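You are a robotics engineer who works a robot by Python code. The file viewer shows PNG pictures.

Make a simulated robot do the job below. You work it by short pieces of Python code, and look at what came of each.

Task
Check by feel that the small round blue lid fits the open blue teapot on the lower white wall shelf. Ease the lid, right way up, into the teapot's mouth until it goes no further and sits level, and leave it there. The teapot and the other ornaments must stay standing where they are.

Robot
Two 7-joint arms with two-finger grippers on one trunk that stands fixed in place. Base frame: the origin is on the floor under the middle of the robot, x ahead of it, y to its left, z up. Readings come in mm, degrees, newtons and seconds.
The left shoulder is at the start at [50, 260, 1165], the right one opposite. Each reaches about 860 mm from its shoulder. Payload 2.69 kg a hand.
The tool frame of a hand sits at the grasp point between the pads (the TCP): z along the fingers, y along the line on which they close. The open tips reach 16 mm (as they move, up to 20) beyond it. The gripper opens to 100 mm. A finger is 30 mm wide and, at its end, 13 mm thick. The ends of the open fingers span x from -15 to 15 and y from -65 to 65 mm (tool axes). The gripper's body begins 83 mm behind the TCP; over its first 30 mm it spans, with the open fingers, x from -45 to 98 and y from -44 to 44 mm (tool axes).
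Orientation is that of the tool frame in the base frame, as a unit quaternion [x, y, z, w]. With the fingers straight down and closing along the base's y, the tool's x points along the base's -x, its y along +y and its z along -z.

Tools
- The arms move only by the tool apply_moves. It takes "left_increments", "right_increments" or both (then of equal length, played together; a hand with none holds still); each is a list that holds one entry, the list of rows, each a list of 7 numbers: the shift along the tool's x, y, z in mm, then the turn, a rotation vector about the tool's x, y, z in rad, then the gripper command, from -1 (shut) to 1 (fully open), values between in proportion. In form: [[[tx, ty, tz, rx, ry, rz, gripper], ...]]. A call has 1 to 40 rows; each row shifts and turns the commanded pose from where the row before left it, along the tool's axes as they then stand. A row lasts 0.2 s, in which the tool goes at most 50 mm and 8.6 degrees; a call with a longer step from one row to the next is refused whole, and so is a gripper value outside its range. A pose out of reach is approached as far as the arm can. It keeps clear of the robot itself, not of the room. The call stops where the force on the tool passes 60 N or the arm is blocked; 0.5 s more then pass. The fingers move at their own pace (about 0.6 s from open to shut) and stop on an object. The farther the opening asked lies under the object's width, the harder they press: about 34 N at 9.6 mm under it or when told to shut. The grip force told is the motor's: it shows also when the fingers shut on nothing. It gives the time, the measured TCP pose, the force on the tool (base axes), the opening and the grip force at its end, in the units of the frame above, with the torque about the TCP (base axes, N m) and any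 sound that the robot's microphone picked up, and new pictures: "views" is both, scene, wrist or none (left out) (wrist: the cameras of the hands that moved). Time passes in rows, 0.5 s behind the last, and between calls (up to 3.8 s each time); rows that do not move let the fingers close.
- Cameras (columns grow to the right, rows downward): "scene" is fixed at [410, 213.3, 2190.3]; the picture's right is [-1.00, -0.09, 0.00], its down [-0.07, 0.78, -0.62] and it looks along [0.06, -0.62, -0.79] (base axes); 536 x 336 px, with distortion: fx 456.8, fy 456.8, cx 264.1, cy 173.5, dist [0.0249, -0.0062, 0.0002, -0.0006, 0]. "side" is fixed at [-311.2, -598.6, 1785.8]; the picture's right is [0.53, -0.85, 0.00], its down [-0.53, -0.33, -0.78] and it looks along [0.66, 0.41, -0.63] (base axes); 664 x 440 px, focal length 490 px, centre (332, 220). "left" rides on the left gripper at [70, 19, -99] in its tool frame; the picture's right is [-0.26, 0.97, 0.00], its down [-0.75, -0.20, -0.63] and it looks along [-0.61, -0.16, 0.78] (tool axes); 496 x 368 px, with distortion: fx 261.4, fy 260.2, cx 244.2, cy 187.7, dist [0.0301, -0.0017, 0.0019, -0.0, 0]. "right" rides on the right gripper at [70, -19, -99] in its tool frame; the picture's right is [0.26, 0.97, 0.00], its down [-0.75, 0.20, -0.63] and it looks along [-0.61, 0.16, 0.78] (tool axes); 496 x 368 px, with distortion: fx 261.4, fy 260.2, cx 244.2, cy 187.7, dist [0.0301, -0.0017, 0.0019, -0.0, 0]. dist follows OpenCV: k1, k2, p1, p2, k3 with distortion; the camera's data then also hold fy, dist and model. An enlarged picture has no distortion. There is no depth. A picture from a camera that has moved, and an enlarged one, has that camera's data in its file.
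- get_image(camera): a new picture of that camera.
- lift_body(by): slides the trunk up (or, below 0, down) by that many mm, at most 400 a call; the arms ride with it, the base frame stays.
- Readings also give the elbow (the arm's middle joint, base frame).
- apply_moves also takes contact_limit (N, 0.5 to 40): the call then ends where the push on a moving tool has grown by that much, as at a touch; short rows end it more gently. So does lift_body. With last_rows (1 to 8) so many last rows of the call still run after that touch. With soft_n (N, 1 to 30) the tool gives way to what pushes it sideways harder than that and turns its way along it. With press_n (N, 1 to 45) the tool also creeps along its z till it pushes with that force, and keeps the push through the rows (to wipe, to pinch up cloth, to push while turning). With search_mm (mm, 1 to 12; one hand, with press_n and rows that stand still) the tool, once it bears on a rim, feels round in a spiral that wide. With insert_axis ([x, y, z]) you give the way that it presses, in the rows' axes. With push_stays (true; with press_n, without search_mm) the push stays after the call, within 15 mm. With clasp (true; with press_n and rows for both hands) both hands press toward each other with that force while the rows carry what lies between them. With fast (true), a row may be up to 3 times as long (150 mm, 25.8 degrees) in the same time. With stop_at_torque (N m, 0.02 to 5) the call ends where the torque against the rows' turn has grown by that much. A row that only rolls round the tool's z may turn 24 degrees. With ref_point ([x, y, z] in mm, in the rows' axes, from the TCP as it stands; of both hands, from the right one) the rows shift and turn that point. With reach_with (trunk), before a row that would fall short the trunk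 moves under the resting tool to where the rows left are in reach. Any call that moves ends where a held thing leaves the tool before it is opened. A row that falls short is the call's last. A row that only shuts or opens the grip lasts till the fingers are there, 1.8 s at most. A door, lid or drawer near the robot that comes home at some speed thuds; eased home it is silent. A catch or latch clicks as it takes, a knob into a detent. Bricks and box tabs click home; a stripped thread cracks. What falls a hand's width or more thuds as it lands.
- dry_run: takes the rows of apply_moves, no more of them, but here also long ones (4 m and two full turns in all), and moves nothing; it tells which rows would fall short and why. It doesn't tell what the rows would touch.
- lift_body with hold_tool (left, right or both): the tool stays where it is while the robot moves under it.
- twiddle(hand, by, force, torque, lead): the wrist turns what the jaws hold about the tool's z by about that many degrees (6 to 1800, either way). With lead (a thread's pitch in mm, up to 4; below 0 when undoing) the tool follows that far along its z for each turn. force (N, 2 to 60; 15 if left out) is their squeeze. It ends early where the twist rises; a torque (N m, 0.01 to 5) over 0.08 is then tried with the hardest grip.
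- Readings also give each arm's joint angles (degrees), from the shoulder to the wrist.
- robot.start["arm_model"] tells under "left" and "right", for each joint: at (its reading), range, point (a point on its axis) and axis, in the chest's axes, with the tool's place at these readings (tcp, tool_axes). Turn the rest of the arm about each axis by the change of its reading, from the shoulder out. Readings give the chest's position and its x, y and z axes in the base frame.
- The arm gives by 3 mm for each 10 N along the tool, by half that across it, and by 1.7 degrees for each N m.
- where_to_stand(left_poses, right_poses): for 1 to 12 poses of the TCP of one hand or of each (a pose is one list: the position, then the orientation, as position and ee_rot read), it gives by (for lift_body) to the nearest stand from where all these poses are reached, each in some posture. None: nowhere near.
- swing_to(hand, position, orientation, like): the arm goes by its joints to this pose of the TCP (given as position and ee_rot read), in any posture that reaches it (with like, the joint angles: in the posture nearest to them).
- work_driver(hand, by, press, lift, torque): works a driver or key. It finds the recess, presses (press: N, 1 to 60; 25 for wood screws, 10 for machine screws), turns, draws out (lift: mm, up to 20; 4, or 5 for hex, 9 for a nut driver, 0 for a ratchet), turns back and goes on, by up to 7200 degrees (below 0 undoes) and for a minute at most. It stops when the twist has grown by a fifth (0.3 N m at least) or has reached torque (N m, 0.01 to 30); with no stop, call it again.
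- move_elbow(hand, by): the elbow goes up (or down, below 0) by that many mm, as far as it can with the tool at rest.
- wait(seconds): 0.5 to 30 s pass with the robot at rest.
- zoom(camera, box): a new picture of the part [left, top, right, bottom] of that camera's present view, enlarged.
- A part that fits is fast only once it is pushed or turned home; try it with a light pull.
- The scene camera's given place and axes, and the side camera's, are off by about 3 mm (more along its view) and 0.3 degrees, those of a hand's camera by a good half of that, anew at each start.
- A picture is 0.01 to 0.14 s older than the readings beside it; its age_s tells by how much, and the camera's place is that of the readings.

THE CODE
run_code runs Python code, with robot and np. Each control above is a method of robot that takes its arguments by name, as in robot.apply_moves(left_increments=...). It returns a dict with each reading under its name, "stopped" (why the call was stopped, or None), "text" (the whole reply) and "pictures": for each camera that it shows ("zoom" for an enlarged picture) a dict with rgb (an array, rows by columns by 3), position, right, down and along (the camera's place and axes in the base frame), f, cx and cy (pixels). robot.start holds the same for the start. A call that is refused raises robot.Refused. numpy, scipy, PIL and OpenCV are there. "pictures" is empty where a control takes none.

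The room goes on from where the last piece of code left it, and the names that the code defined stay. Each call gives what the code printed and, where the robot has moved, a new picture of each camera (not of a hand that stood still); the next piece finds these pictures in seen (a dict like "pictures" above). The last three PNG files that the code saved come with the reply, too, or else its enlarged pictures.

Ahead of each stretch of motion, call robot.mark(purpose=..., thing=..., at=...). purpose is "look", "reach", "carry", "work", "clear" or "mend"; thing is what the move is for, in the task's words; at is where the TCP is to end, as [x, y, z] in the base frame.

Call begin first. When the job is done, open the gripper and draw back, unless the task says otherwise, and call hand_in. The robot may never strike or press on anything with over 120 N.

Request:
begin()

```text
The code runs in /workdir/runs/start0.
time: 0.0
left_position: [228.8, 444.1, 1274.5]
left_ee_rot: [-0.001, 1.0, 0.0, 0.0]
left_ft_force: [1.0, 0.0, 0.0]
left_ft_torque: [0.0, -0.01, 0.05]
left_finger_gap: 100.0
left_grasp_force: 0.0
left_joint angles: [35.3, 128.4, 0.9, 110.0, 137.1, -112.3, 17.5]
left_elbow: [-51.9, 517.9, 1344.2]
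right_position: [275.4, -394.4, 1273.0]
right_ee_rot: [0.001, 1.0, 0.0, 0.0]
right_ft_force: [0.4, -1.0, 0.5]
right_ft_torque: [0.01, 0.01, -0.03]
right_finger_gap: 100.1
right_grasp_force: 0.0
right_joint angles: [15.1, 121.9, 24.3, 109.2, -43.7, 112.0, -148.5]
right_elbow: [20.1, -533.3, 1344.4]
trunk travel left (down, up): [-223.0, 100.0]
chest position: [1.4, -0.1, 1166.2]
chest axes: [[1.0, 0.0, 0.0], [0.0, 1.0, 0.0], [0.0, 0.0, 1.0]]
at 0 s; pictures: scene, right, left, side
```

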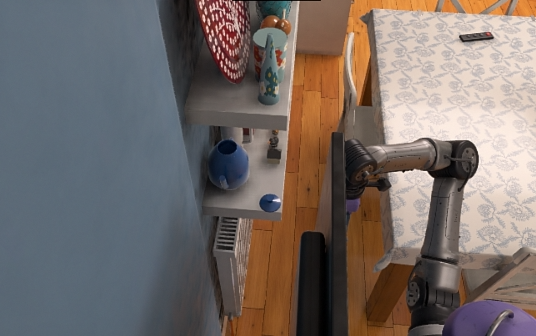

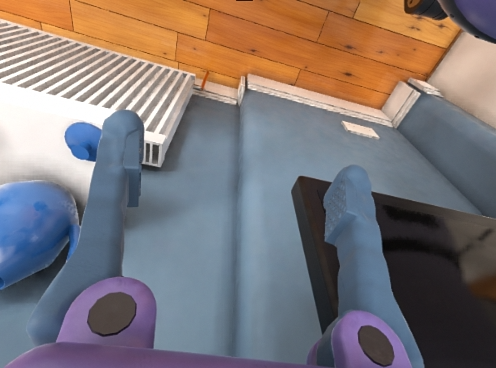

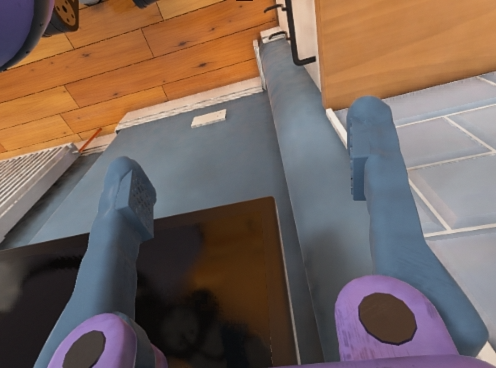

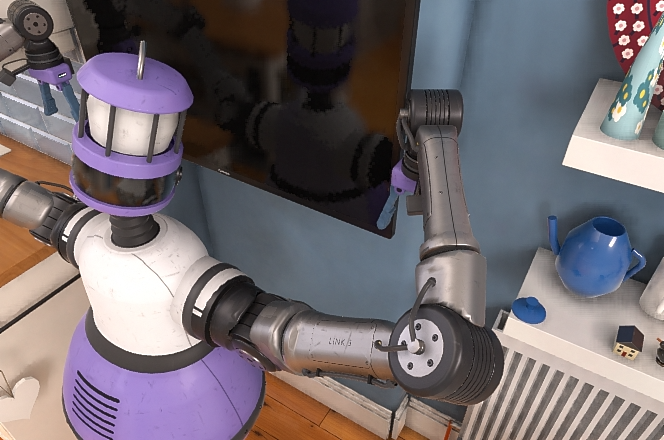

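```python
from PIL import Image
print(robot.start.keys())
print(robot.start['arm_model'])
for k,v in robot.start['pictures'].items():
    print(k,{a:b for a,b in v.items() if a!='rgb'})
z1=robot.zoom(camera='scene',box=[195,125,305,225])
z2=robot.zoom(camera='side',box=[495,195,664,345])
z3=robot.zoom(camera='right',box=[0,90,160,300])
for z in (z1,z2,z3):
    print({a:b for a,b in z['pictures']['zoom'].items() if a!='rgb'}, z['pictures']['zoom']['rgb'].shape)
```

```text
dict_keys(['stopped', 'text', 'time', 'left_position', 'left_ee_rot', 'left_ft_force', 'left_ft_torque', 'left_finger_gap', 'left_grasp_force', 'left_joint angles', 'left_elbow', 'right_position', 'right_ee_rot', 'right_ft_force', 'right_ft_torque', 'right_finger_gap', 'right_grasp_force', 'right_joint angles', 'right_elbow', 'trunk travel left (down, up)', 'chest position', 'chest axes', 'pictures', 'arm_model'])
{'left': {'at': [35.33, 128.36, 0.92, 110.04, 137.05, -112.29, 17.49], 'range': [[-66.0, 170.0], [-23.0, 147.0], [-147.0, 147.0], [2.0, 144.0], [-164.0, 164.0], [-115.0, 115.0], [-172.0, 172.0]], 'point': [[50.0, 191.4, 0.0], [50.0, 260.0, 0.0], [14.5, 337.6, 50.1], [-52.3, 518.6, 178.9], [36.9, 504.7, 231.2], [228.9, 444.2, 313.8], [228.9, 444.2, 258.8]], 'axis': [[0.0, -1.0, 0.0], [0.8158, 0.0, 0.5783], [0.3589, -0.7841, -0.5063], [0.4665, 0.6205, -0.6303], [-0.8825, 0.2781, -0.3793], [-0.3005, -0.9538, -0.0001], [-0.0001, -0.0001, 1.0]], 'slides': [False, False, False, False, False, False, False], 'tcp': [228.9, 444.3, 108.8], 'tool_axes': [[-1.0, -0.0001, -0.0001], [-0.0001, 1.0, 0.0001], [0.0001, 0.0001, -1.0]]}, 'right': {'at': [15.11, 121.91, 24.29, 109.2, -43.66, 111.98, -148.55], 'range': [[-66.0, 170.0], [-23.0, 147.0], [-147.0, 147.0], [2.0, 144.0], [-164.0, 164.0], [-115.0, 115.0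], [-172.0, 172.0]], 'point': [[50.0, -191.4, 0.0], [50.0, -260.0, 0.0], [36.4, -344.0, 50.5], [20.3, -535.8, 179.9], [103.8, -500.8, 231.7], [275.8, -395.3, 313.3], [275.8, -395.3, 258.3]], 'axis': [[0.0, -1.0, 0.0], [-0.9654, 0.0, -0.2607], [-0.1378, -0.8488, 0.5104], [-0.5988, 0.4819, 0.6397], [0.7904, 0.4845, 0.3749], [-0.5225, 0.8527, -0.0004], [0.0008, 0.0, -1.0]], 'slides': [False, False, False, False, False, False, False], 'tcp': [276.0, -395.3, 108.3], 'tool_axes': [[-1.0, -0.0008, -0.0008], [-0.0008, 1.0, 0.0], [0.0008, 0.0, -1.0]]}}
scene {'position': array([ 410. ,  213.3, 2190.3]), 'right': array([-0.9957, -0.0924,  0.    ]), 'down': array([-0.0726,  0.7817, -0.6194]), 'along': array([ 0.0572, -0.6168, -0.785 ]), 'f': 456.8, 'cx': 264.1, 'cy': 173.5, 'fy': 456.8, 'dist': array([ 0.0249, -0.0062,  0.0002, -0.0006,  0.    ]), 'model': 'radial', 'age_s': 0.023}
right {'position': array([ 206.2, -413.2, 1373.1]), 'right': array([-2.589e-01,  9.660e-01,  2.000e-04]), 'down': array([0.7492, 0.2006, 0.6313]), 'along': array([ 0.6098,  0.1636, -0.7755]), 'f': 261.4, 'cx': 244.2, 'cy': 187.7, 'fy': 260.2, 'dist': array([ 0.0301, -0.0017,  0.0019, -0.    ,  0.    ]), 'model': 'radial', 'age_s': 0.025}
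left {'position': array([ 160.4,  463. , 1372.2]), 'right': array([2.596e-01, 9.657e-01, 6.000e-04]), 'down': array([ 0.7503, -0.2021,  0.6295]), 'along': array([ 0.608 , -0.163 , -0.7771]), 'f': 261.4, 'cx': 244.2, 'cy': 187.7, 'fy': 260.2, 'dist': array([ 0.0301, -0.0017,  0.0019, -0.    ,  0.    ]), 'model': 'radial', 'age_s': 0.051}
side {'position': array([-311.2, -598.6, 1785.8]), 'right': array([ 0.5283, -0.849 ,  0.    ]), 'down': array([-0.5349, -0.3329, -0.7766]), 'along': array([ 0.6593,  0.4103, -0.63  ]), 'f': 489.8, 'cx': 332.0, 'cy': 220.0, 'age_s': 0.041}
{'position': array([ 410. ,  213.3, 2190.3]), 'right': array([-0.9957, -0.0924,  0.    ]), 'down': array([-0.0726,  0.7817, -0.6194]), 'along': array([ 0.0572, -0.6168, -0.785 ]), 'f': 1516.8, 'cx': 314.7, 'cy': 160.9, 'age_s': 0.023} (332, 536, 3)
{'position': array([-311.2, -598.6, 1785.8]), 'right': array([ 0.5283, -0.849 ,  0.    ]), 'down': array([-0.5349, -0.3329, -0.7766]), 'along': array([ 0.6593,  0.4103, -0.63  ]), 'f': 1436.8, 'cx': -309.9, 'cy': 73.3, 'age_s': 0.041} (440, 664, 3)
{'position': array([ 206.2, -413.2, 1373.1]), 'right': array([-2.589e-01,  9.660e-01,  2.000e-04]), 'down': array([0.7492, 0.2006, 0.6313]), 'along': array([ 0.6098,  0.1636, -0.7755]), 'f': 460.8, 'cx': 442.2, 'cy': 172.1, 'age_s': 0.025} (369, 496, 3)
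at 0 s; pictures: 002_zoom.png, 003_zoom.png, 004_zoom.png
```

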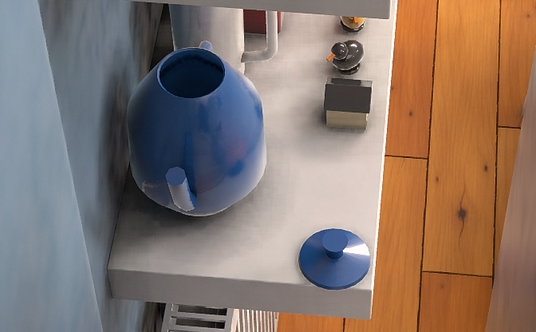

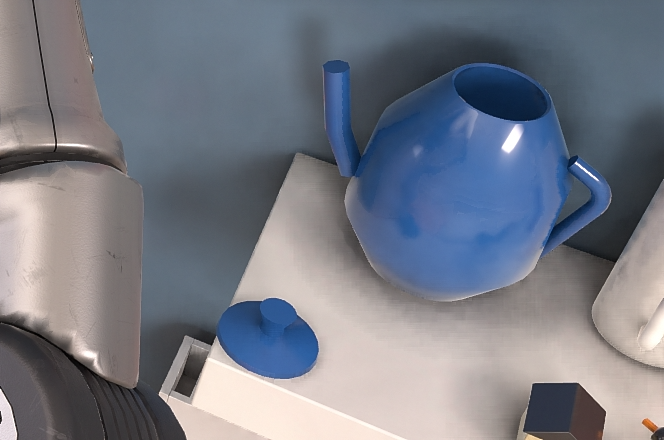

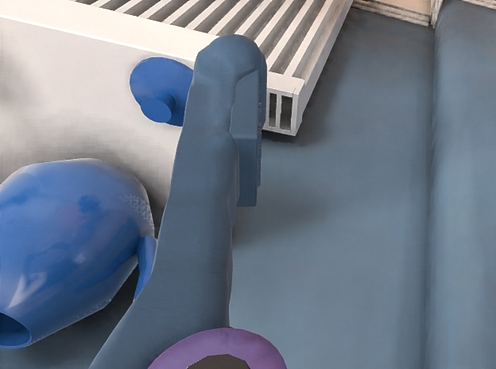

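```python
import cv2
def Z(cam,box):
    return robot.zoom(camera=cam,box=box)['pictures']['zoom']
def ray(p,u,v):
    x=(u-p['cx'])/p['f']; y=(v-p['cy'])/p.get('fy',p['f'])
    if 'dist' in p:
        K=np.array([[p['f'],0,p['cx']],[0,p.get('fy',p['f']),p['cy']],[0,0,1]])
        x,y=cv2.undistortPoints(np.array([[[u,v]]],float),K,np.array(p['dist']))[0,0]
    d=np.array(p['along'])+x*np.array(p['right'])+y*np.array(p['down'])
    return np.array(p['position'],float),d/np.linalg.norm(d)
def proj(p,X):
    X=np.atleast_2d(X)-np.array(p['position'])
    R=np.array([p['right'],p['down'],p['along']])
    c=X@R.T
    x=c[:,0]/c[:,2]; y=c[:,1]/c[:,2]
    if 'dist' in p:
        k1,k2,p1,p2,k3=p['dist']; r2=x*x+y*y; k=1+k1*r2+k2*r2**2+k3*r2**3
        x,y=x*k+2*p1*x*y+p2*(r2+2*x*x), y*k+p1*(r2+2*y*y)+2*p2*x*y
    return np.stack([p['cx']+p['f']*x,p['cy']+p.get('fy',p['f'])*y],1)
def tri(*obs):
    A=np.zeros((3,3));b=np.zeros(3);rs=[]
    for p,u,v in obs:
        o,d=ray(p,u,v);M=np.eye(3)-np.outer(d,d);A+=M;b+=M@o;rs.append((o,M))
    X=np.linalg.solve(A,b)
    return X.round(1),[round(float(np.linalg.norm(M@(X-o))),1) for o,M in rs]
def onz(p,u,v,z):
    o,d=ray(p,u,v);return (o+d*(z-o[2])/d[2]).round(1)
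def show(p,name,s=2):
    im=Image.fromarray(p['rgb']);im.resize((im.width*s,im.height*s),Image.BICUBIC).save(name)
a=Z('scene',[248,185,292,219]);b=Z('side',[503,288,555,332]);c=Z('right',[52,110,112,170])
show(a,'a.png');show(b,'b.png');show(c,'c.png')
for q in (a,b,c):print(q['f'],q['cx'],q['cy'],q['rgb'].shape)
Z1,Z2,Z3=[z['pictures']['zoom'] for z in (z1,z2,z3)]
print('knob',tri((Z1,334,239),(Z2,277,310),(Z3,155,110)))
print('mouth',tri((Z1,191,73),(Z2,502,92)))
```

```text
4457.9 210.3 -112.1 (332, 536, 3)
4898.1 -1638.0 -680.0 (440, 664, 3)
1613.6 1237.0 478.4 (369, 496, 3)
knob (array([ 464.8, -593.1, 1042.3]), [5.1, 4.1, 1.0])
mouth (array([ 602. , -671.3, 1173.7]), [3.0, 3.0])
at 0 s; pictures: a.png, b.png, c.png
```

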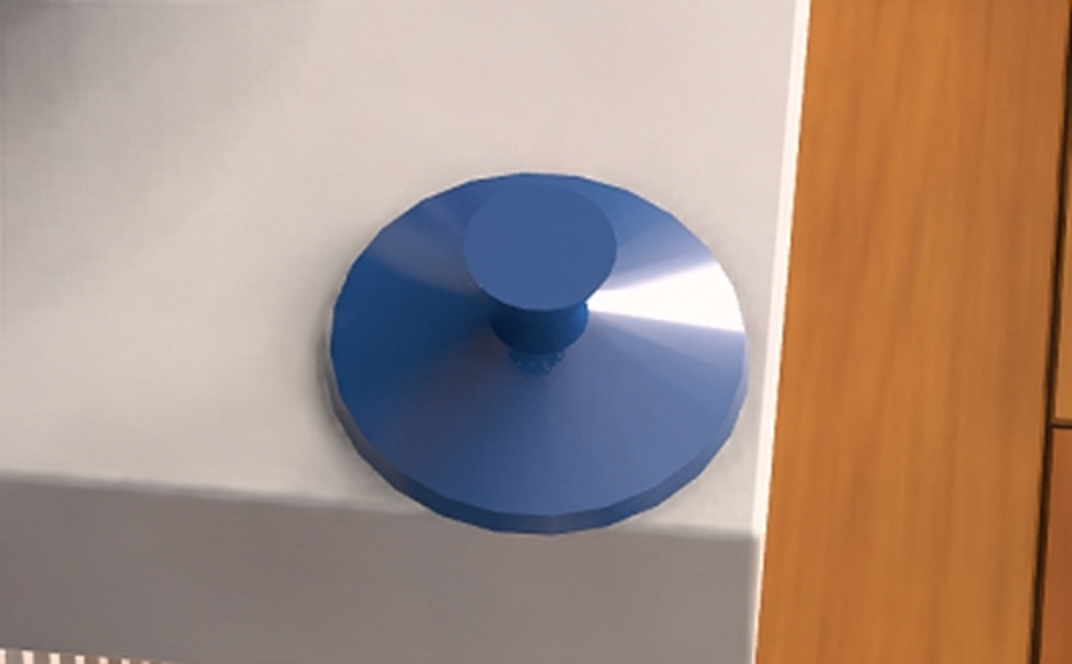

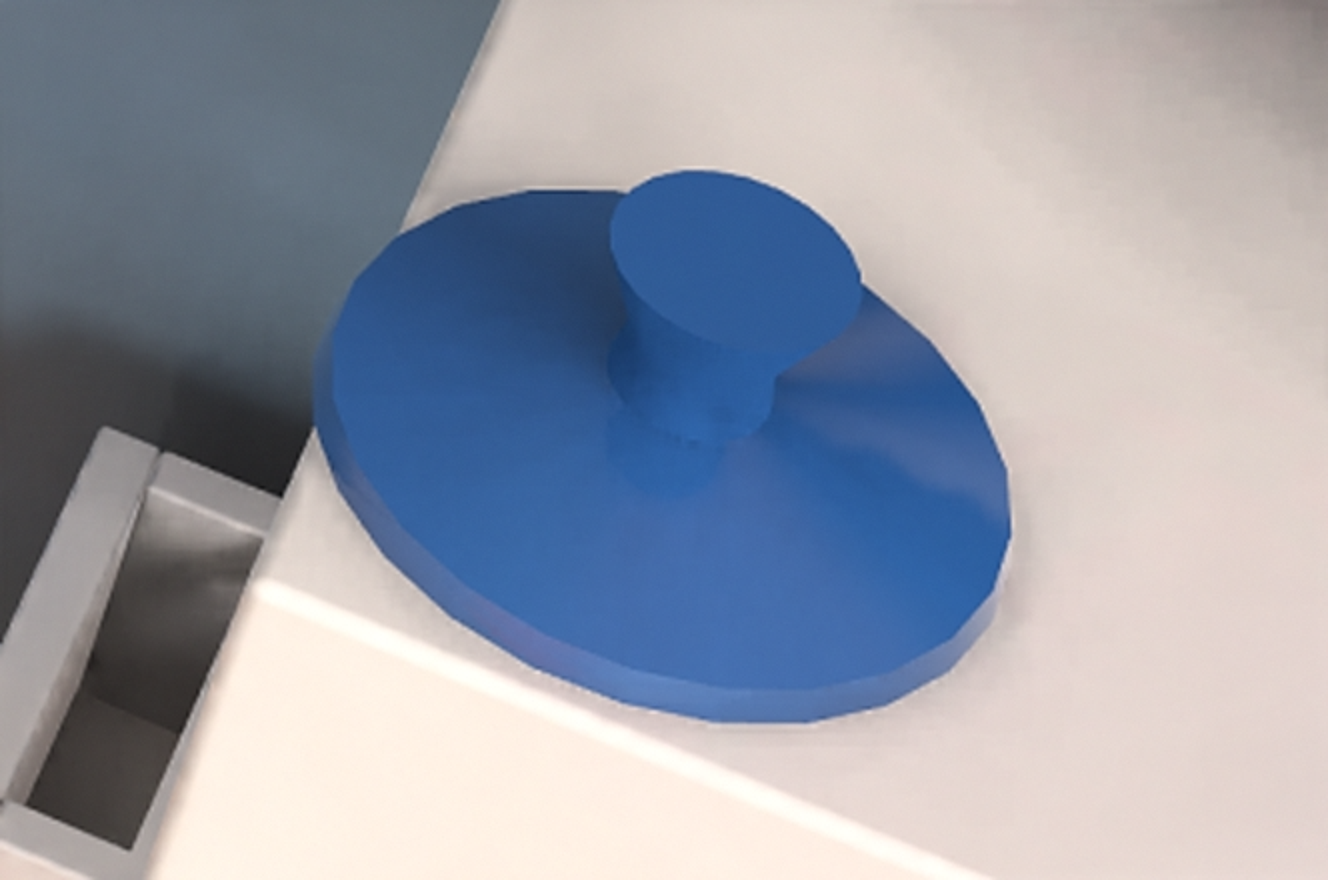

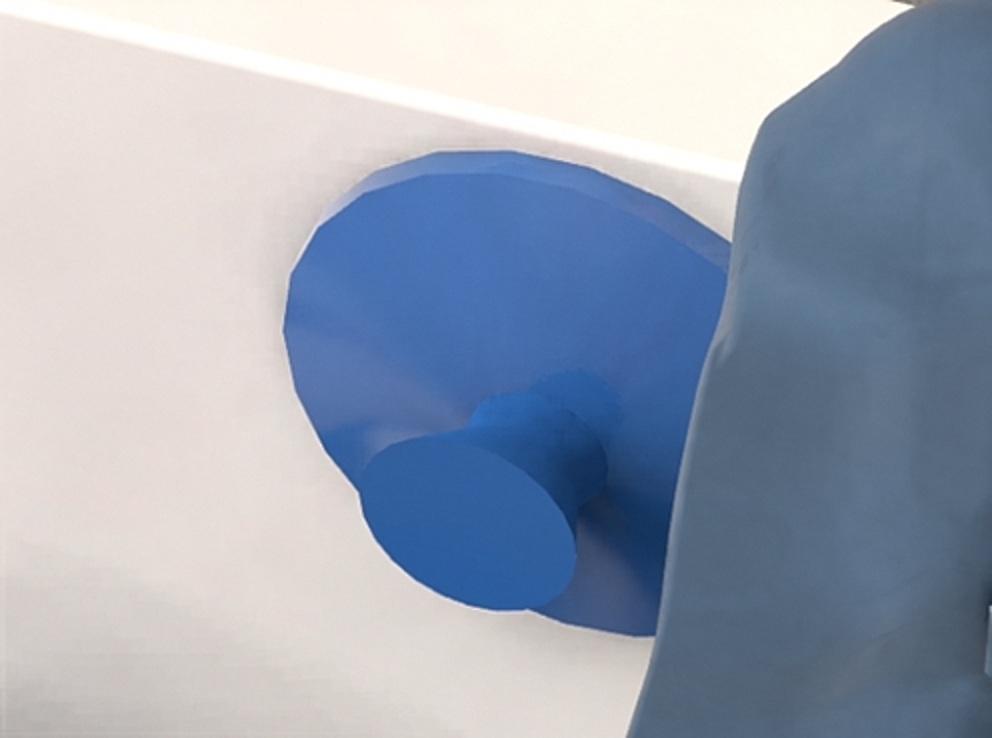

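```python
print('knob',tri((a,270,123.5),(b,367.5,130),(c,234,261)))
print(tri((b,367.5,130),(c,234,261)),tri((a,270,123.5),(c,234,261)),tri((a,270,123.5),(b,367.5,130)))
print('shelf corner',tri((a,379,268),(b,128,292)))
d=Z('scene',[160,0,340,230]);e=Z('side',[440,0,664,440]);f_=Z('scene',[150,60,320,170])
show(d,'a.png');show(e,'b.png');show(f_,'c.png')
```

```text
knob (array([ 464.7, -593. , 1041.3]), [3.6, 2.9, 0.9])
(array([ 463.3, -591.4, 1041. ]), [1.1, 1.1]) (array([ 465.8, -594.4, 1041.3]), [2.2, 2.2]) (array([ 464.5, -593.4, 1041.7]), [3.3, 3.3])
shelf corner (array([ 427.1, -563. , 1010.6]), [3.2, 3.2])
at 0 s; pictures: a.png, b.png, c.png
```

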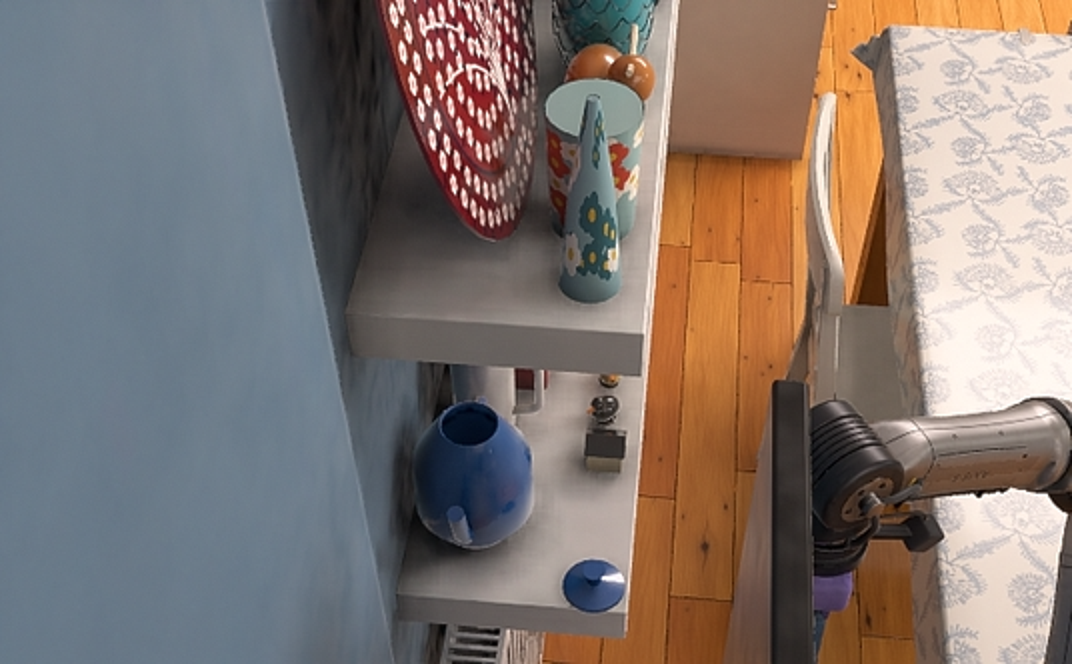

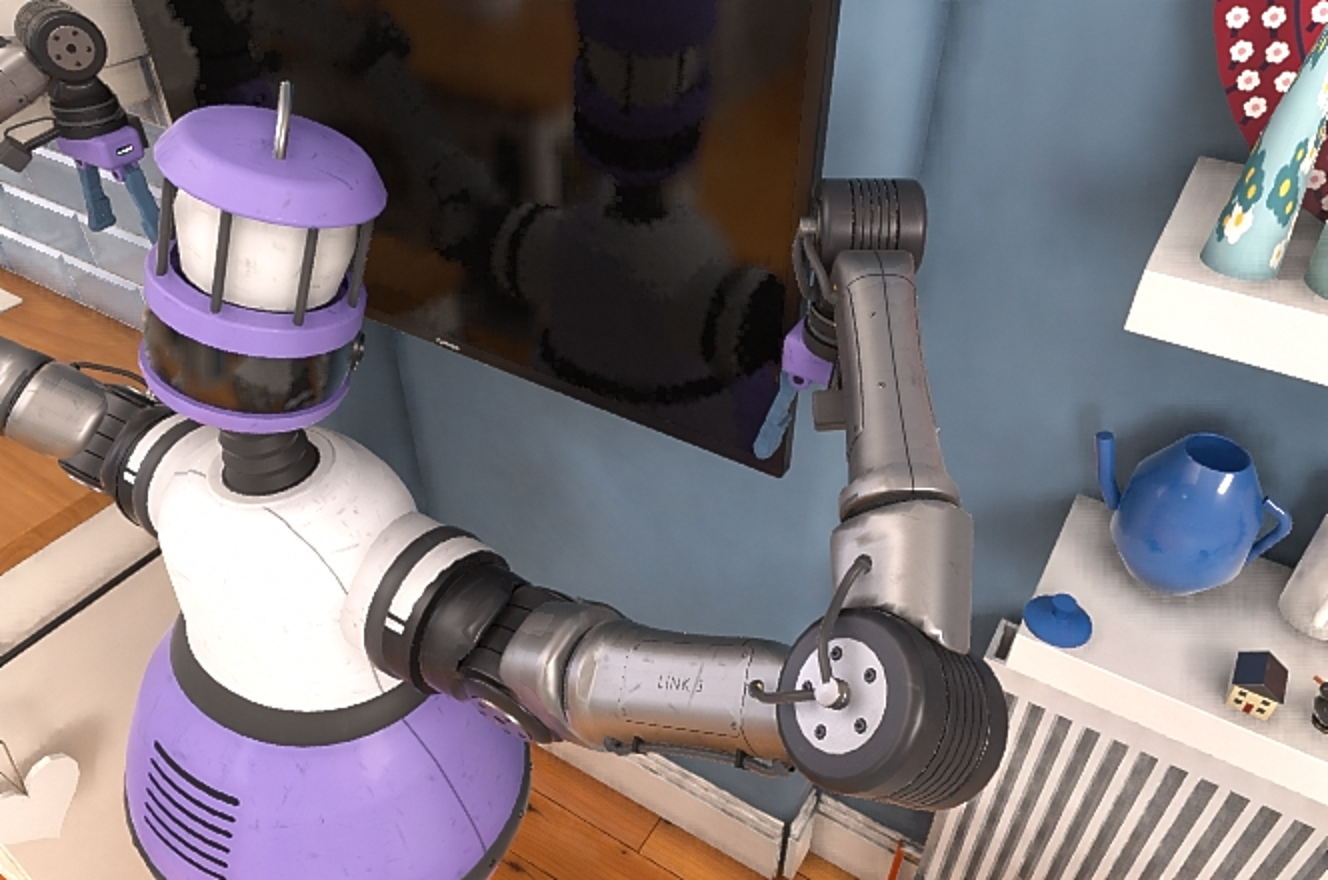

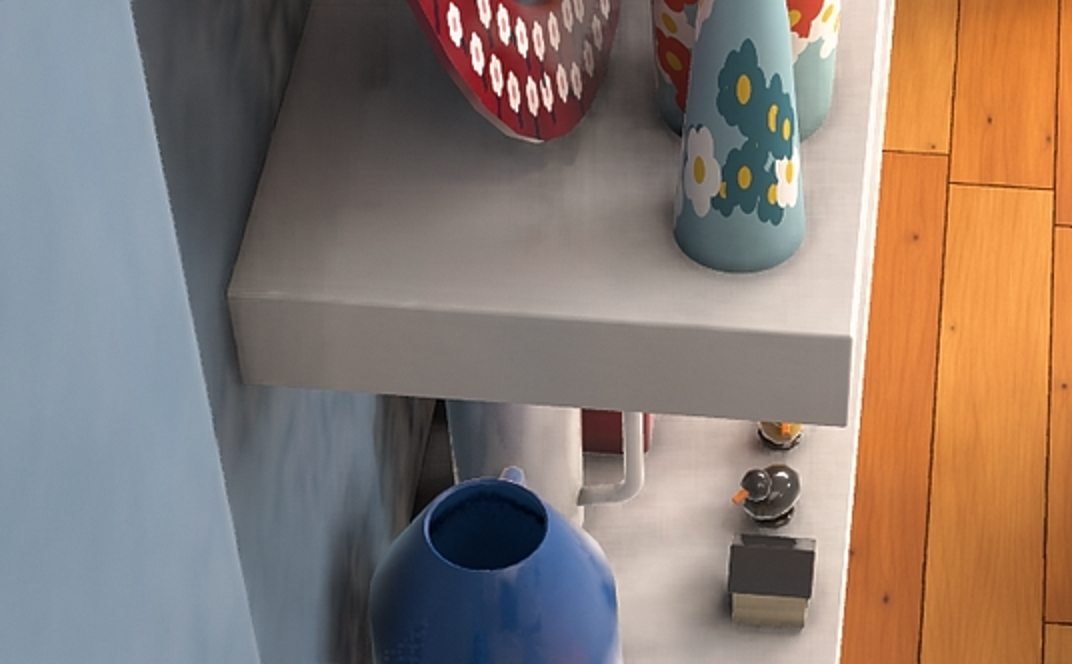

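```python
print('upper top corner',tri((f_,852/2,336/2),(e,1146/2,270/2)))
print('upper bot corner',tri((f_,848/2,427/2),(e,1125/2,329/2)))
print('upper back corner',tri((f_,228/2,293/2),(e,1199/2,157/2)))
print('lower back corner',tri((Z1,109,268),(Z2,297,153)))
print('spout',tri((Z1,176,174),(Z2,336,66)))
print('house',tri((Z1,372,81),(Z2,532,383)))
S=robot.start['pictures']
print('tv bottom corner',tri((S['side'],391,238),(S['right'],300,177)))
for z in (1500,1600,1700,1750,1800): print(onz(d,810/2,383/2,z),onz(d,775/2,381/2,z))
g=Z('scene',[205,133,249,163]);h=Z('side',[583,210,635,245]);i_=Z('right',[0,170,110,300])
show(g,'a.png');show(h,'b.png');show(i_,'c.png')
```

```text
upper top corner (array([ 426.2, -563. , 1426.3]), [1.6, 1.6])
upper bot corner (array([ 425.7, -562.9, 1374.9]), [1.7, 1.7])
upper back corner (array([ 673.3, -562.3, 1426.1]), [3.1, 3.1])
lower back corner (array([ 673.6, -563. , 1012.2]), [4.0, 4.0])
spout (array([ 601.3, -570.6, 1154.4]), [4.1, 4.1])
house (array([ 440.6, -743.2, 1091.5]), [7.9, 7.9])
tv bottom corner (array([ 326.9, -330.1, 1188.4]), [0.1, 0.1])
[ 303.8 -450.7 1500. ] [ 328.7 -450.3 1500. ]
[ 319.2 -354.5 1600. ] [ 340.5 -354.2 1600. ]
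[ 334.5 -258.3 1700. ] [ 352.3 -258.1 1700. ]
[ 342.2 -210.2 1750. ] [ 358.1 -210.  1750. ]
[ 349.9 -162.1 1800. ] [ 364.  -161.9 1800. ]
at 0 s; pictures: a.png, b.png, c.png
```

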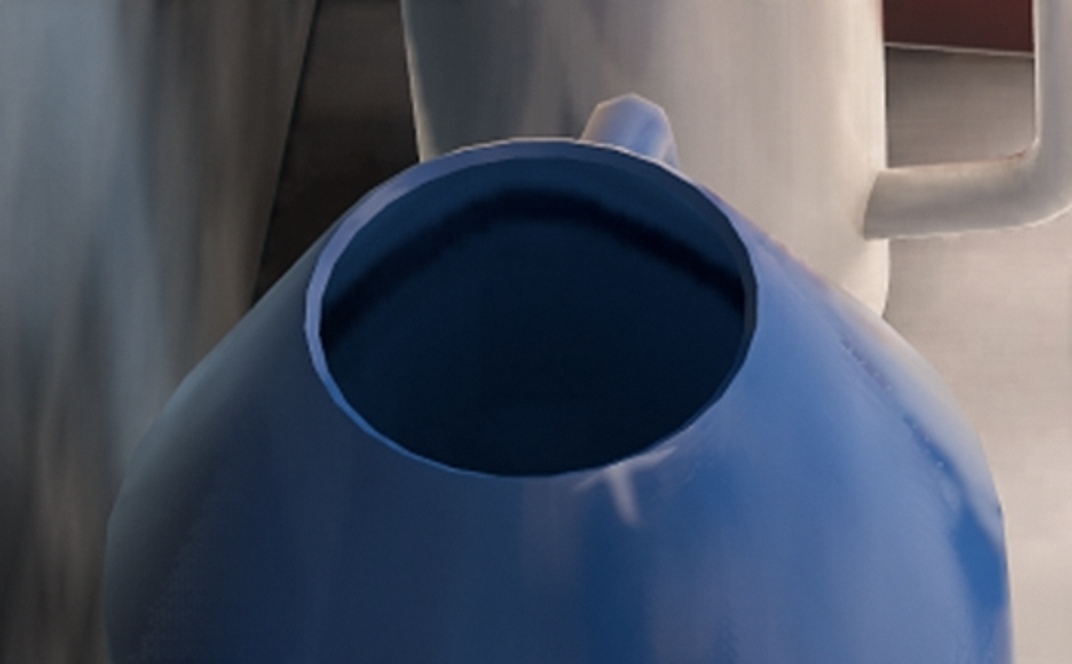

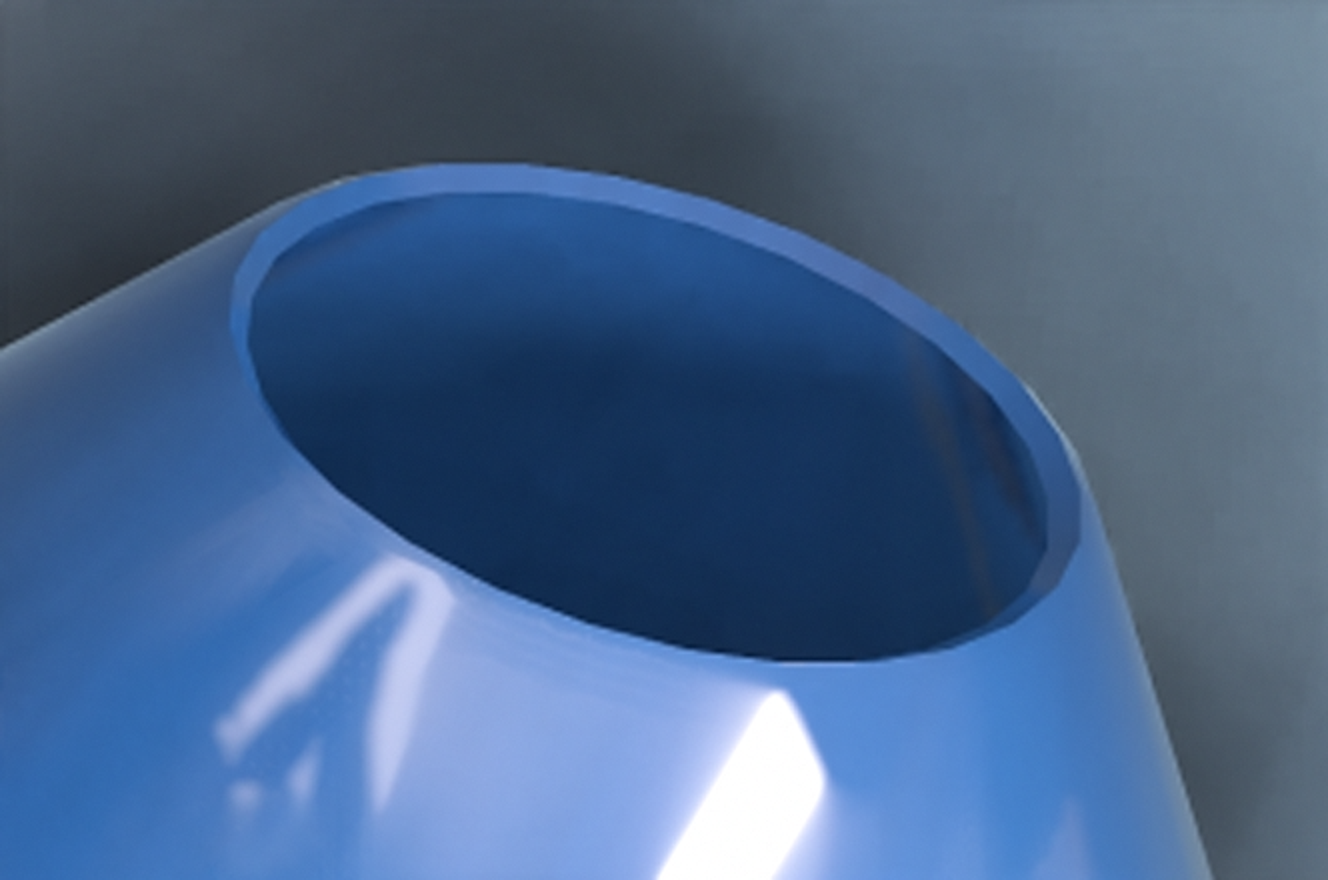

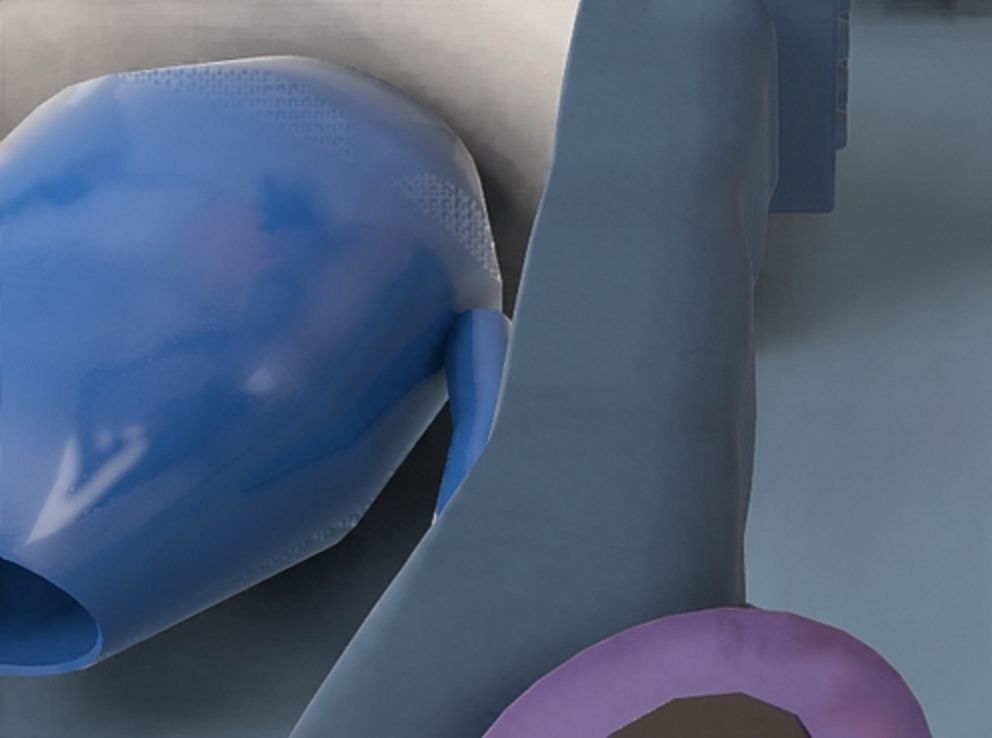

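```python
from scipy.spatial.transform import Rotation as Rot, Slerp
from scipy.optimize import least_squares
def fitcirc(p,pts,z,s=2):
    P=np.array([ (lambda o,d:o+d*(z-o[2])/d[2])(*ray(p,u/s,v/s)) for u,v in pts])[:,:2]
    r=least_squares(lambda q:np.linalg.norm(P-q[:2],axis=1)-q[2],[*P.mean(0),20])
    return r.x.round(2),round(float(np.abs(r.fun).max()),2)
mo_g=[(306,315),(320,250),(365,195),(440,155),(540,139),(640,153),(720,200),(757,285),(742,365),(690,430),(610,468),(530,478),(440,466),(365,428),(320,375)]
mo_h=[(231,315),(260,232),(345,180),(480,162),(630,180),(790,232),(940,315),(1040,405),(1081,500),(1060,585),(980,642),(830,662),(650,642),(480,585),(330,490),(255,400)]
print('mouth',fitcirc(g,mo_g,1174),fitcirc(h,mo_h,1174))
li_a=[(331,340),(350,275),(400,218),(470,182),(545,173),(620,186),(690,228),(735,290),(747,350),(725,420),(670,475),(600,507),(535,515),(460,502),(385,460),(345,405)]
li_b=[(333,375),(355,280),(455,207),(580,190),(930,340),(1005,470),(995,595),(940,650),(800,689),(620,672),(460,590),(370,480)]
for z in (1018,1021,1024): print(z,'lid',fitcirc(a,li_a,z),fitcirc(b,li_b,z))
print('knob',onz(a,270,123.5,1041.3),onz(b,367.5,130,1041.3))
print('radiator',tri((Z2,187,337),(Z3,305,80)), tri((Z2,161,392),(Z3,305,80)))
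def Rof(yaw,pitch):
    y=np.radians(yaw);t=np.radians(pitch)
    zt=np.array([np.cos(t)*np.cos(y),np.cos(t)*np.sin(y),-np.sin(t)]);yt=np.array([-np.sin(y),np.cos(y),0])
    return Rot.from_matrix(np.stack([np.cross(yt,zt),yt,zt],1))
def rows_from(P0,R0,poses,grips):
    rows=[];P=np.array(P0,float);R=R0
    for (Pn,Rn),gq in zip(poses,grips):
        rows.append([*map(float,R.inv().apply(Pn-P)),*map(float,(R.inv()*Rn).as_rotvec()),float(gq)]);P=np.array(Pn,float);R=Rn
    return rows
P0=np.array(robot.start['right_position']);R0=Rot.from_quat(robot.start['right_ee_rot'])
RG=Rof(-40,25);zt=RG.apply([0,0,1])
G=np.array([464.5,-592.5,1044]);PRE=G-65*zt+[0,0,10]
M=np.array([602,-671,1200.])
print(PRE,np.degrees((R0.inv()*RG).magnitude()))
r=robot.dry_run(right_increments=[rows_from(P0,R0,[(PRE,RG),(G,RG),(G+[0,0,170],RG),(M+[0,0,20],RG),(M,RG)],[0]*5)])
print(r)
```

```text
mouth (array([ 603.44, -675.5 ,   30.65]), 0.54) (array([ 597.68, -668.45,   30.36]), 0.35)
1018 lid (array([ 466.04, -595.1 ,   33.07]), 0.32) (array([ 458.25, -591.26,   33.1 ]), 0.59)
1021 lid (array([ 465.89, -593.03,   32.99]), 0.32) (array([ 455.25, -591.29,   32.97]), 0.59)
1024 lid (array([ 465.75, -590.96,   32.9 ]), 0.32) (array([ 452.24, -591.32,   32.84]), 0.59)
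knob [ 466.2 -597.1 1041.3] [ 461.5 -591.1 1041.3]
radiator (array([ 496. , -517.4,  921.4]), [26.9, 26.9]) (array([ 549.6, -522.3,  808.8]), [8.5, 8.5])
[ 419.37231714 -554.63337796 1081.47018701] 75.10094296796244
{'stopped': None, 'text': 'every row is in reach', 'every row is in reach': '', 'pictures': {}}
at 0 s; pictures: scene, side
```

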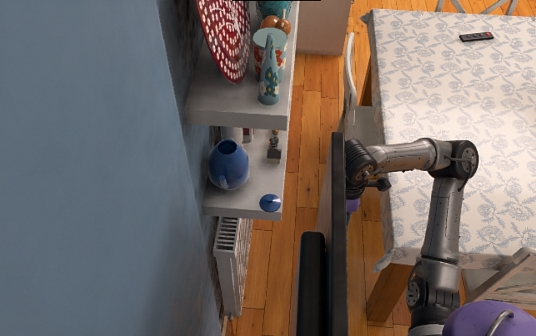

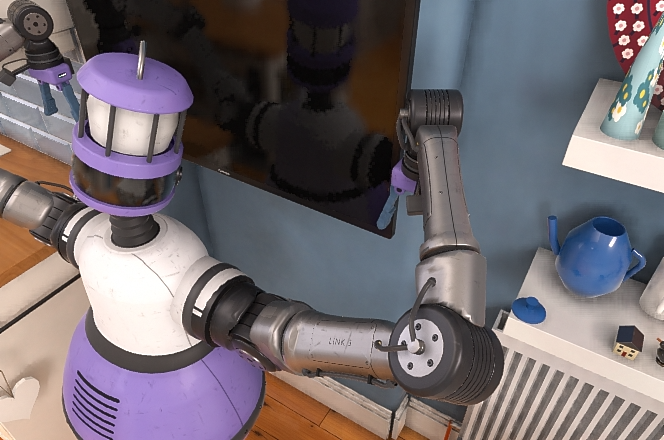

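```python
boxes={'tv':([320,-335,1183],[420,600,1640]),'low':([424,-1700,958],[675,-560,1013]),'up':([424,-1700,1372],[675,-560,1428]),'rad':([520,-1700,200],[675,-510,860])}
def handpts(op):
    pts=[]
    for sy in(-1,1):
        for x in(-15,15):
            for z in(16,-30,-70):pts.append([x,sy*(op/2+15),z])
        for x in(-45,98):
            for z in(-83,-113):pts.append([x,sy*44,z])
        for x in(-40,40):
            for z in(-160,-205,-240):pts.append([x,sy*45,z])
    return np.array(pts,float)
def clear(poses,ops):
    out={}
    for k,(lo,hi) in boxes.items():
        out[k]=[int(np.linalg.norm(np.maximum(0,np.maximum(np.array(lo)-(Q:=P+R.apply(handpts(o))),Q-np.array(hi))),axis=1).min()) for (P,R),o in zip(poses,ops)]
    return out
def bez(C,s):
    C=[np.array(c,float) for c in C]
    while len(C)>1:C=[(1-s)*C[i]+s*C[i+1] for i in range(len(C)-1)]
    return C[0]
def ease(n):return (1-np.cos(np.pi*np.arange(1,n+1)/n))/2
sl=Slerp([0,1],Rot.concatenate([R0,RG]))
ss=ease(15)
poses=[(bez([P0,[320,-490,1150],PRE],s),sl(min(s,1))) for s in ss]
grips=[1-0.9*s for s in ss]
print(clear(poses,[50*(q+1) for q in grips]))
rows=rows_from(P0,R0,poses,grips)
print(max(np.linalg.norm(r[:3]) for r in rows),max(np.degrees(np.linalg.norm(r[3:6])) for r in rows))
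print(robot.dry_run(right_increments=[rows])['text'])
```

```text
{'tv': [16, 22, 22, 31, 42, 57, 67, 72, 75, 75, 71, 67, 64, 62, 61], 'low': [293, 284, 271, 253, 233, 210, 187, 164, 138, 115, 93, 77, 64, 57, 54], 'up': [158, 155, 152, 148, 147, 149, 155, 164, 175, 187, 199, 210, 218, 223, 225], 'rad': [458, 451, 440, 424, 406, 379, 349, 319, 290, 264, 244, 230, 219, 213, 211]}
30.130034041044443 7.850186158392797
every row is in reach
at 0 s; pictures: scene, side
```

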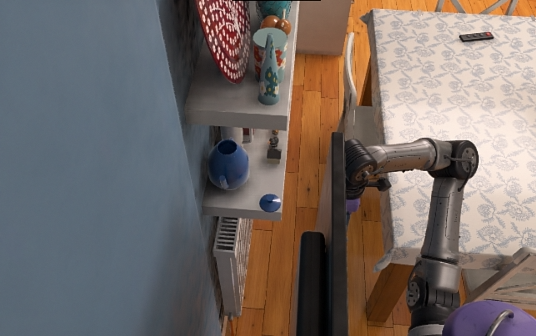

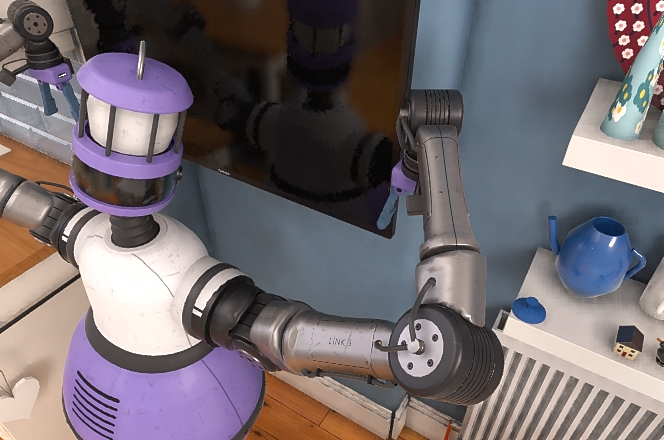

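```python
robot.mark(purpose='reach',thing='small round blue lid',at=[float(v) for v in PRE])
r=robot.apply_moves(right_increments=[rows])
print(r['text'])
CP,CR=poses[-1]
```

```text
time: 3.4
left_position: [228.8, 444.0, 1274.5]
left_ee_rot: [-0.001, 1.0, 0.0, 0.0]
left_ft_force: [0.7, 0.6, 0.0]
left_ft_torque: [0.01, 0.03, 0.01]
left_finger_gap: 100.0
left_grasp_force: 0.1
left_joint angles: [35.3, 128.4, 0.9, 110.0, 137.1, -112.3, 17.5]
left_elbow: [-51.9, 517.9, 1344.2]
right_position: [420.9, -556.9, 1081.7]
right_ee_rot: [0.286, 0.794, -0.183, 0.504]
right_ft_force: [-0.6, -0.6, 0.5]
right_ft_torque: [0.01, 0.02, 0.0]
right_finger_gap: 56.1
right_grasp_force: 0.0
right_joint angles: [50.4, 106.5, -55.6, 134.4, -152.1, 68.2, -88.9]
right_elbow: [-4.7, -582.1, 1221.5]
right joints allow a turn about the tool's z of: [270.0, -130.0]
trunk travel left (down, up): [-223.0, 100.0]
chest position: [1.4, -0.1, 1166.0]
chest axes: [[1.0, 0.0, 0.0], [0.0, 1.0, 0.0], [0.0, 0.0, 1.0]]
at 3 s; pictures: scene, right, side
```

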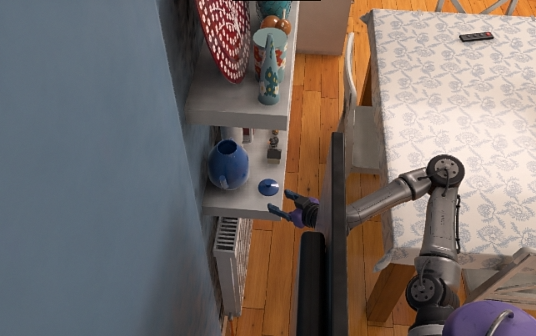

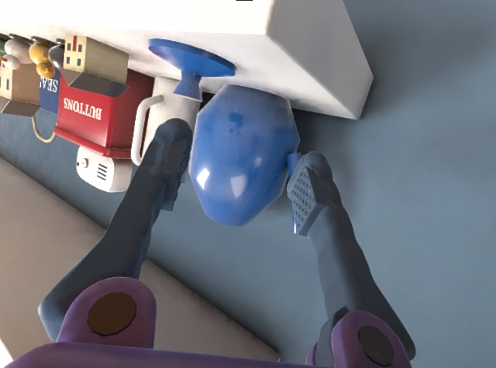

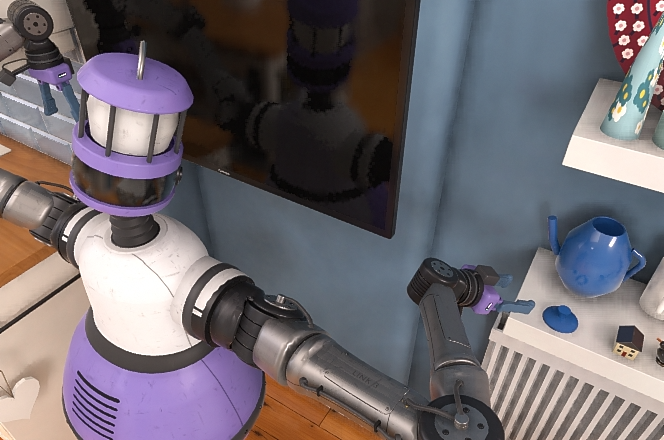

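```python
a2=Z('scene',[245,165,335,235]);b2=Z('side',[440,245,600,350]);c2=Z('right',[135,20,255,110])
show(a2,'a.png');show(b2,'b.png');show(c2,'c.png')
print({k:v for k,v in c2.items() if k!='rgb'})
print(proj(b2,c2['position'])*2, proj(a2,c2['position'])*2)
```

```text
{'position': array([ 316.8, -493.7, 1060.7]), 'right': array([ 0.5337,  0.8122, -0.2356]), 'down': array([-0.064 ,  0.3166,  0.9464]), 'along': array([ 0.8432, -0.4901,  0.2209]), 'f': 1078.2, 'cx': 449.4, 'cy': 689.1, 'age_s': 0.018}
[[183.29056015 652.12003399]] [[810.41258857 586.50481687]]
at 3 s; pictures: a.png, b.png, c.png
```

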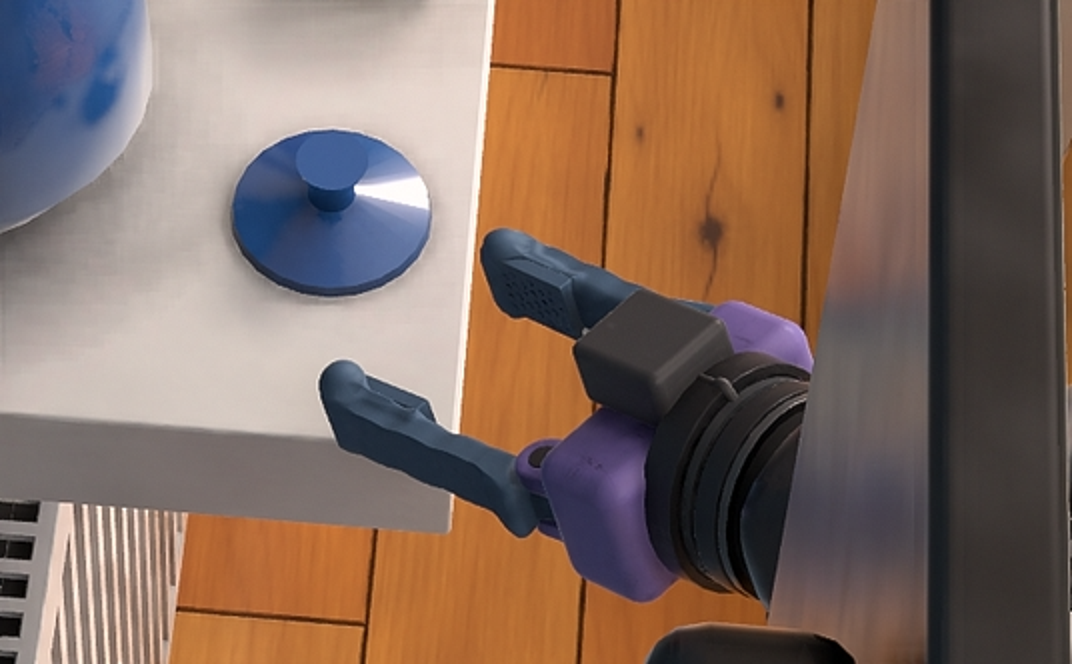

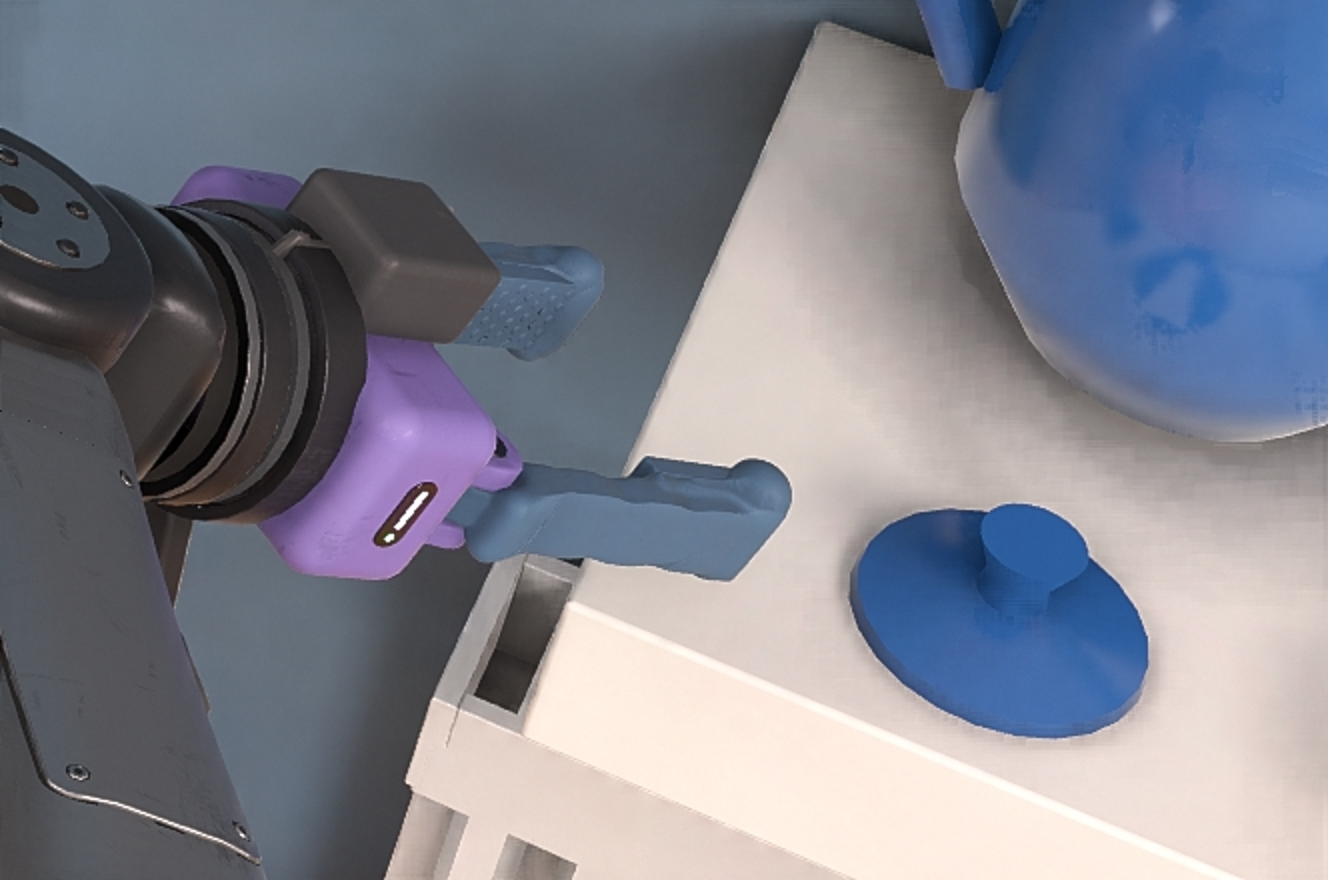

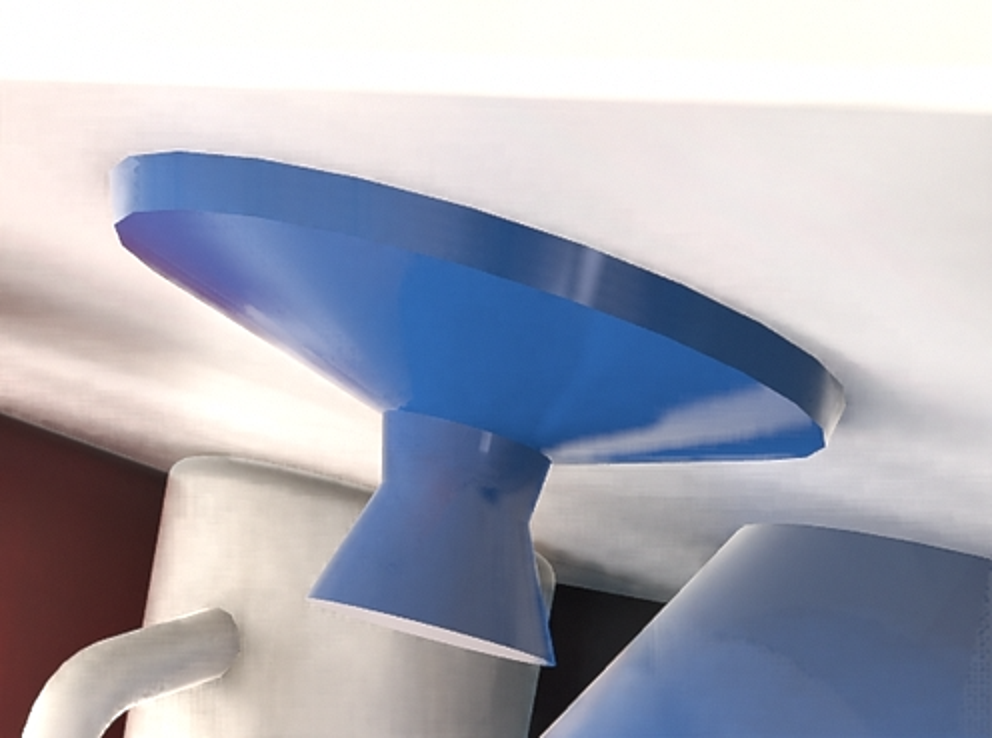

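```python
print('knob',tri((a2,331/2,160/2),(b2,1034/2,546/2),(c2,432/2,632/2)))
print(tri((a2,331/2,160/2),(b2,1034/2,546/2)),tri((a2,331/2,160/2),(c2,432/2,632/2)),tri((b2,1034/2,546/2),(c2,432/2,632/2)))
print(onz(a2,331/2,160/2,1041.3),onz(b2,1034/2,546/2,1041.3))
g2=Z('scene',[205,133,249,163]);h2=Z('side',[583,210,635,245])
print('teapot picture change',np.abs(g2['rgb'].astype(float)-g['rgb']).mean(),np.abs(h2['rgb'].astype(float)-h['rgb']).mean())
w2=Z('right',[170,10,400,235]);w3=Z('right',[190,180,290,245]);a3=Z('scene',[246,170,290,204])
show(w2,'a.png');show(w3,'b.png');show(a3,'c.png')
```

```text
knob (array([ 472.3, -652.4, 1046.2]), [4.4, 5.2, 3.4])
(array([ 475.1, -653.6, 1040.5]), [3.8, 3.8]) (array([ 475.2, -654.4, 1048. ]), [2.4, 2.4]) (array([ 465.1, -649.3, 1048.5]), [1.9, 1.9])
[ 477.  -657.2 1041.3] [ 470.3 -650.8 1041.3]
teapot picture change 2.864613303962117 4.104239686016794
at 3 s; pictures: a.png, b.png, c.png
```

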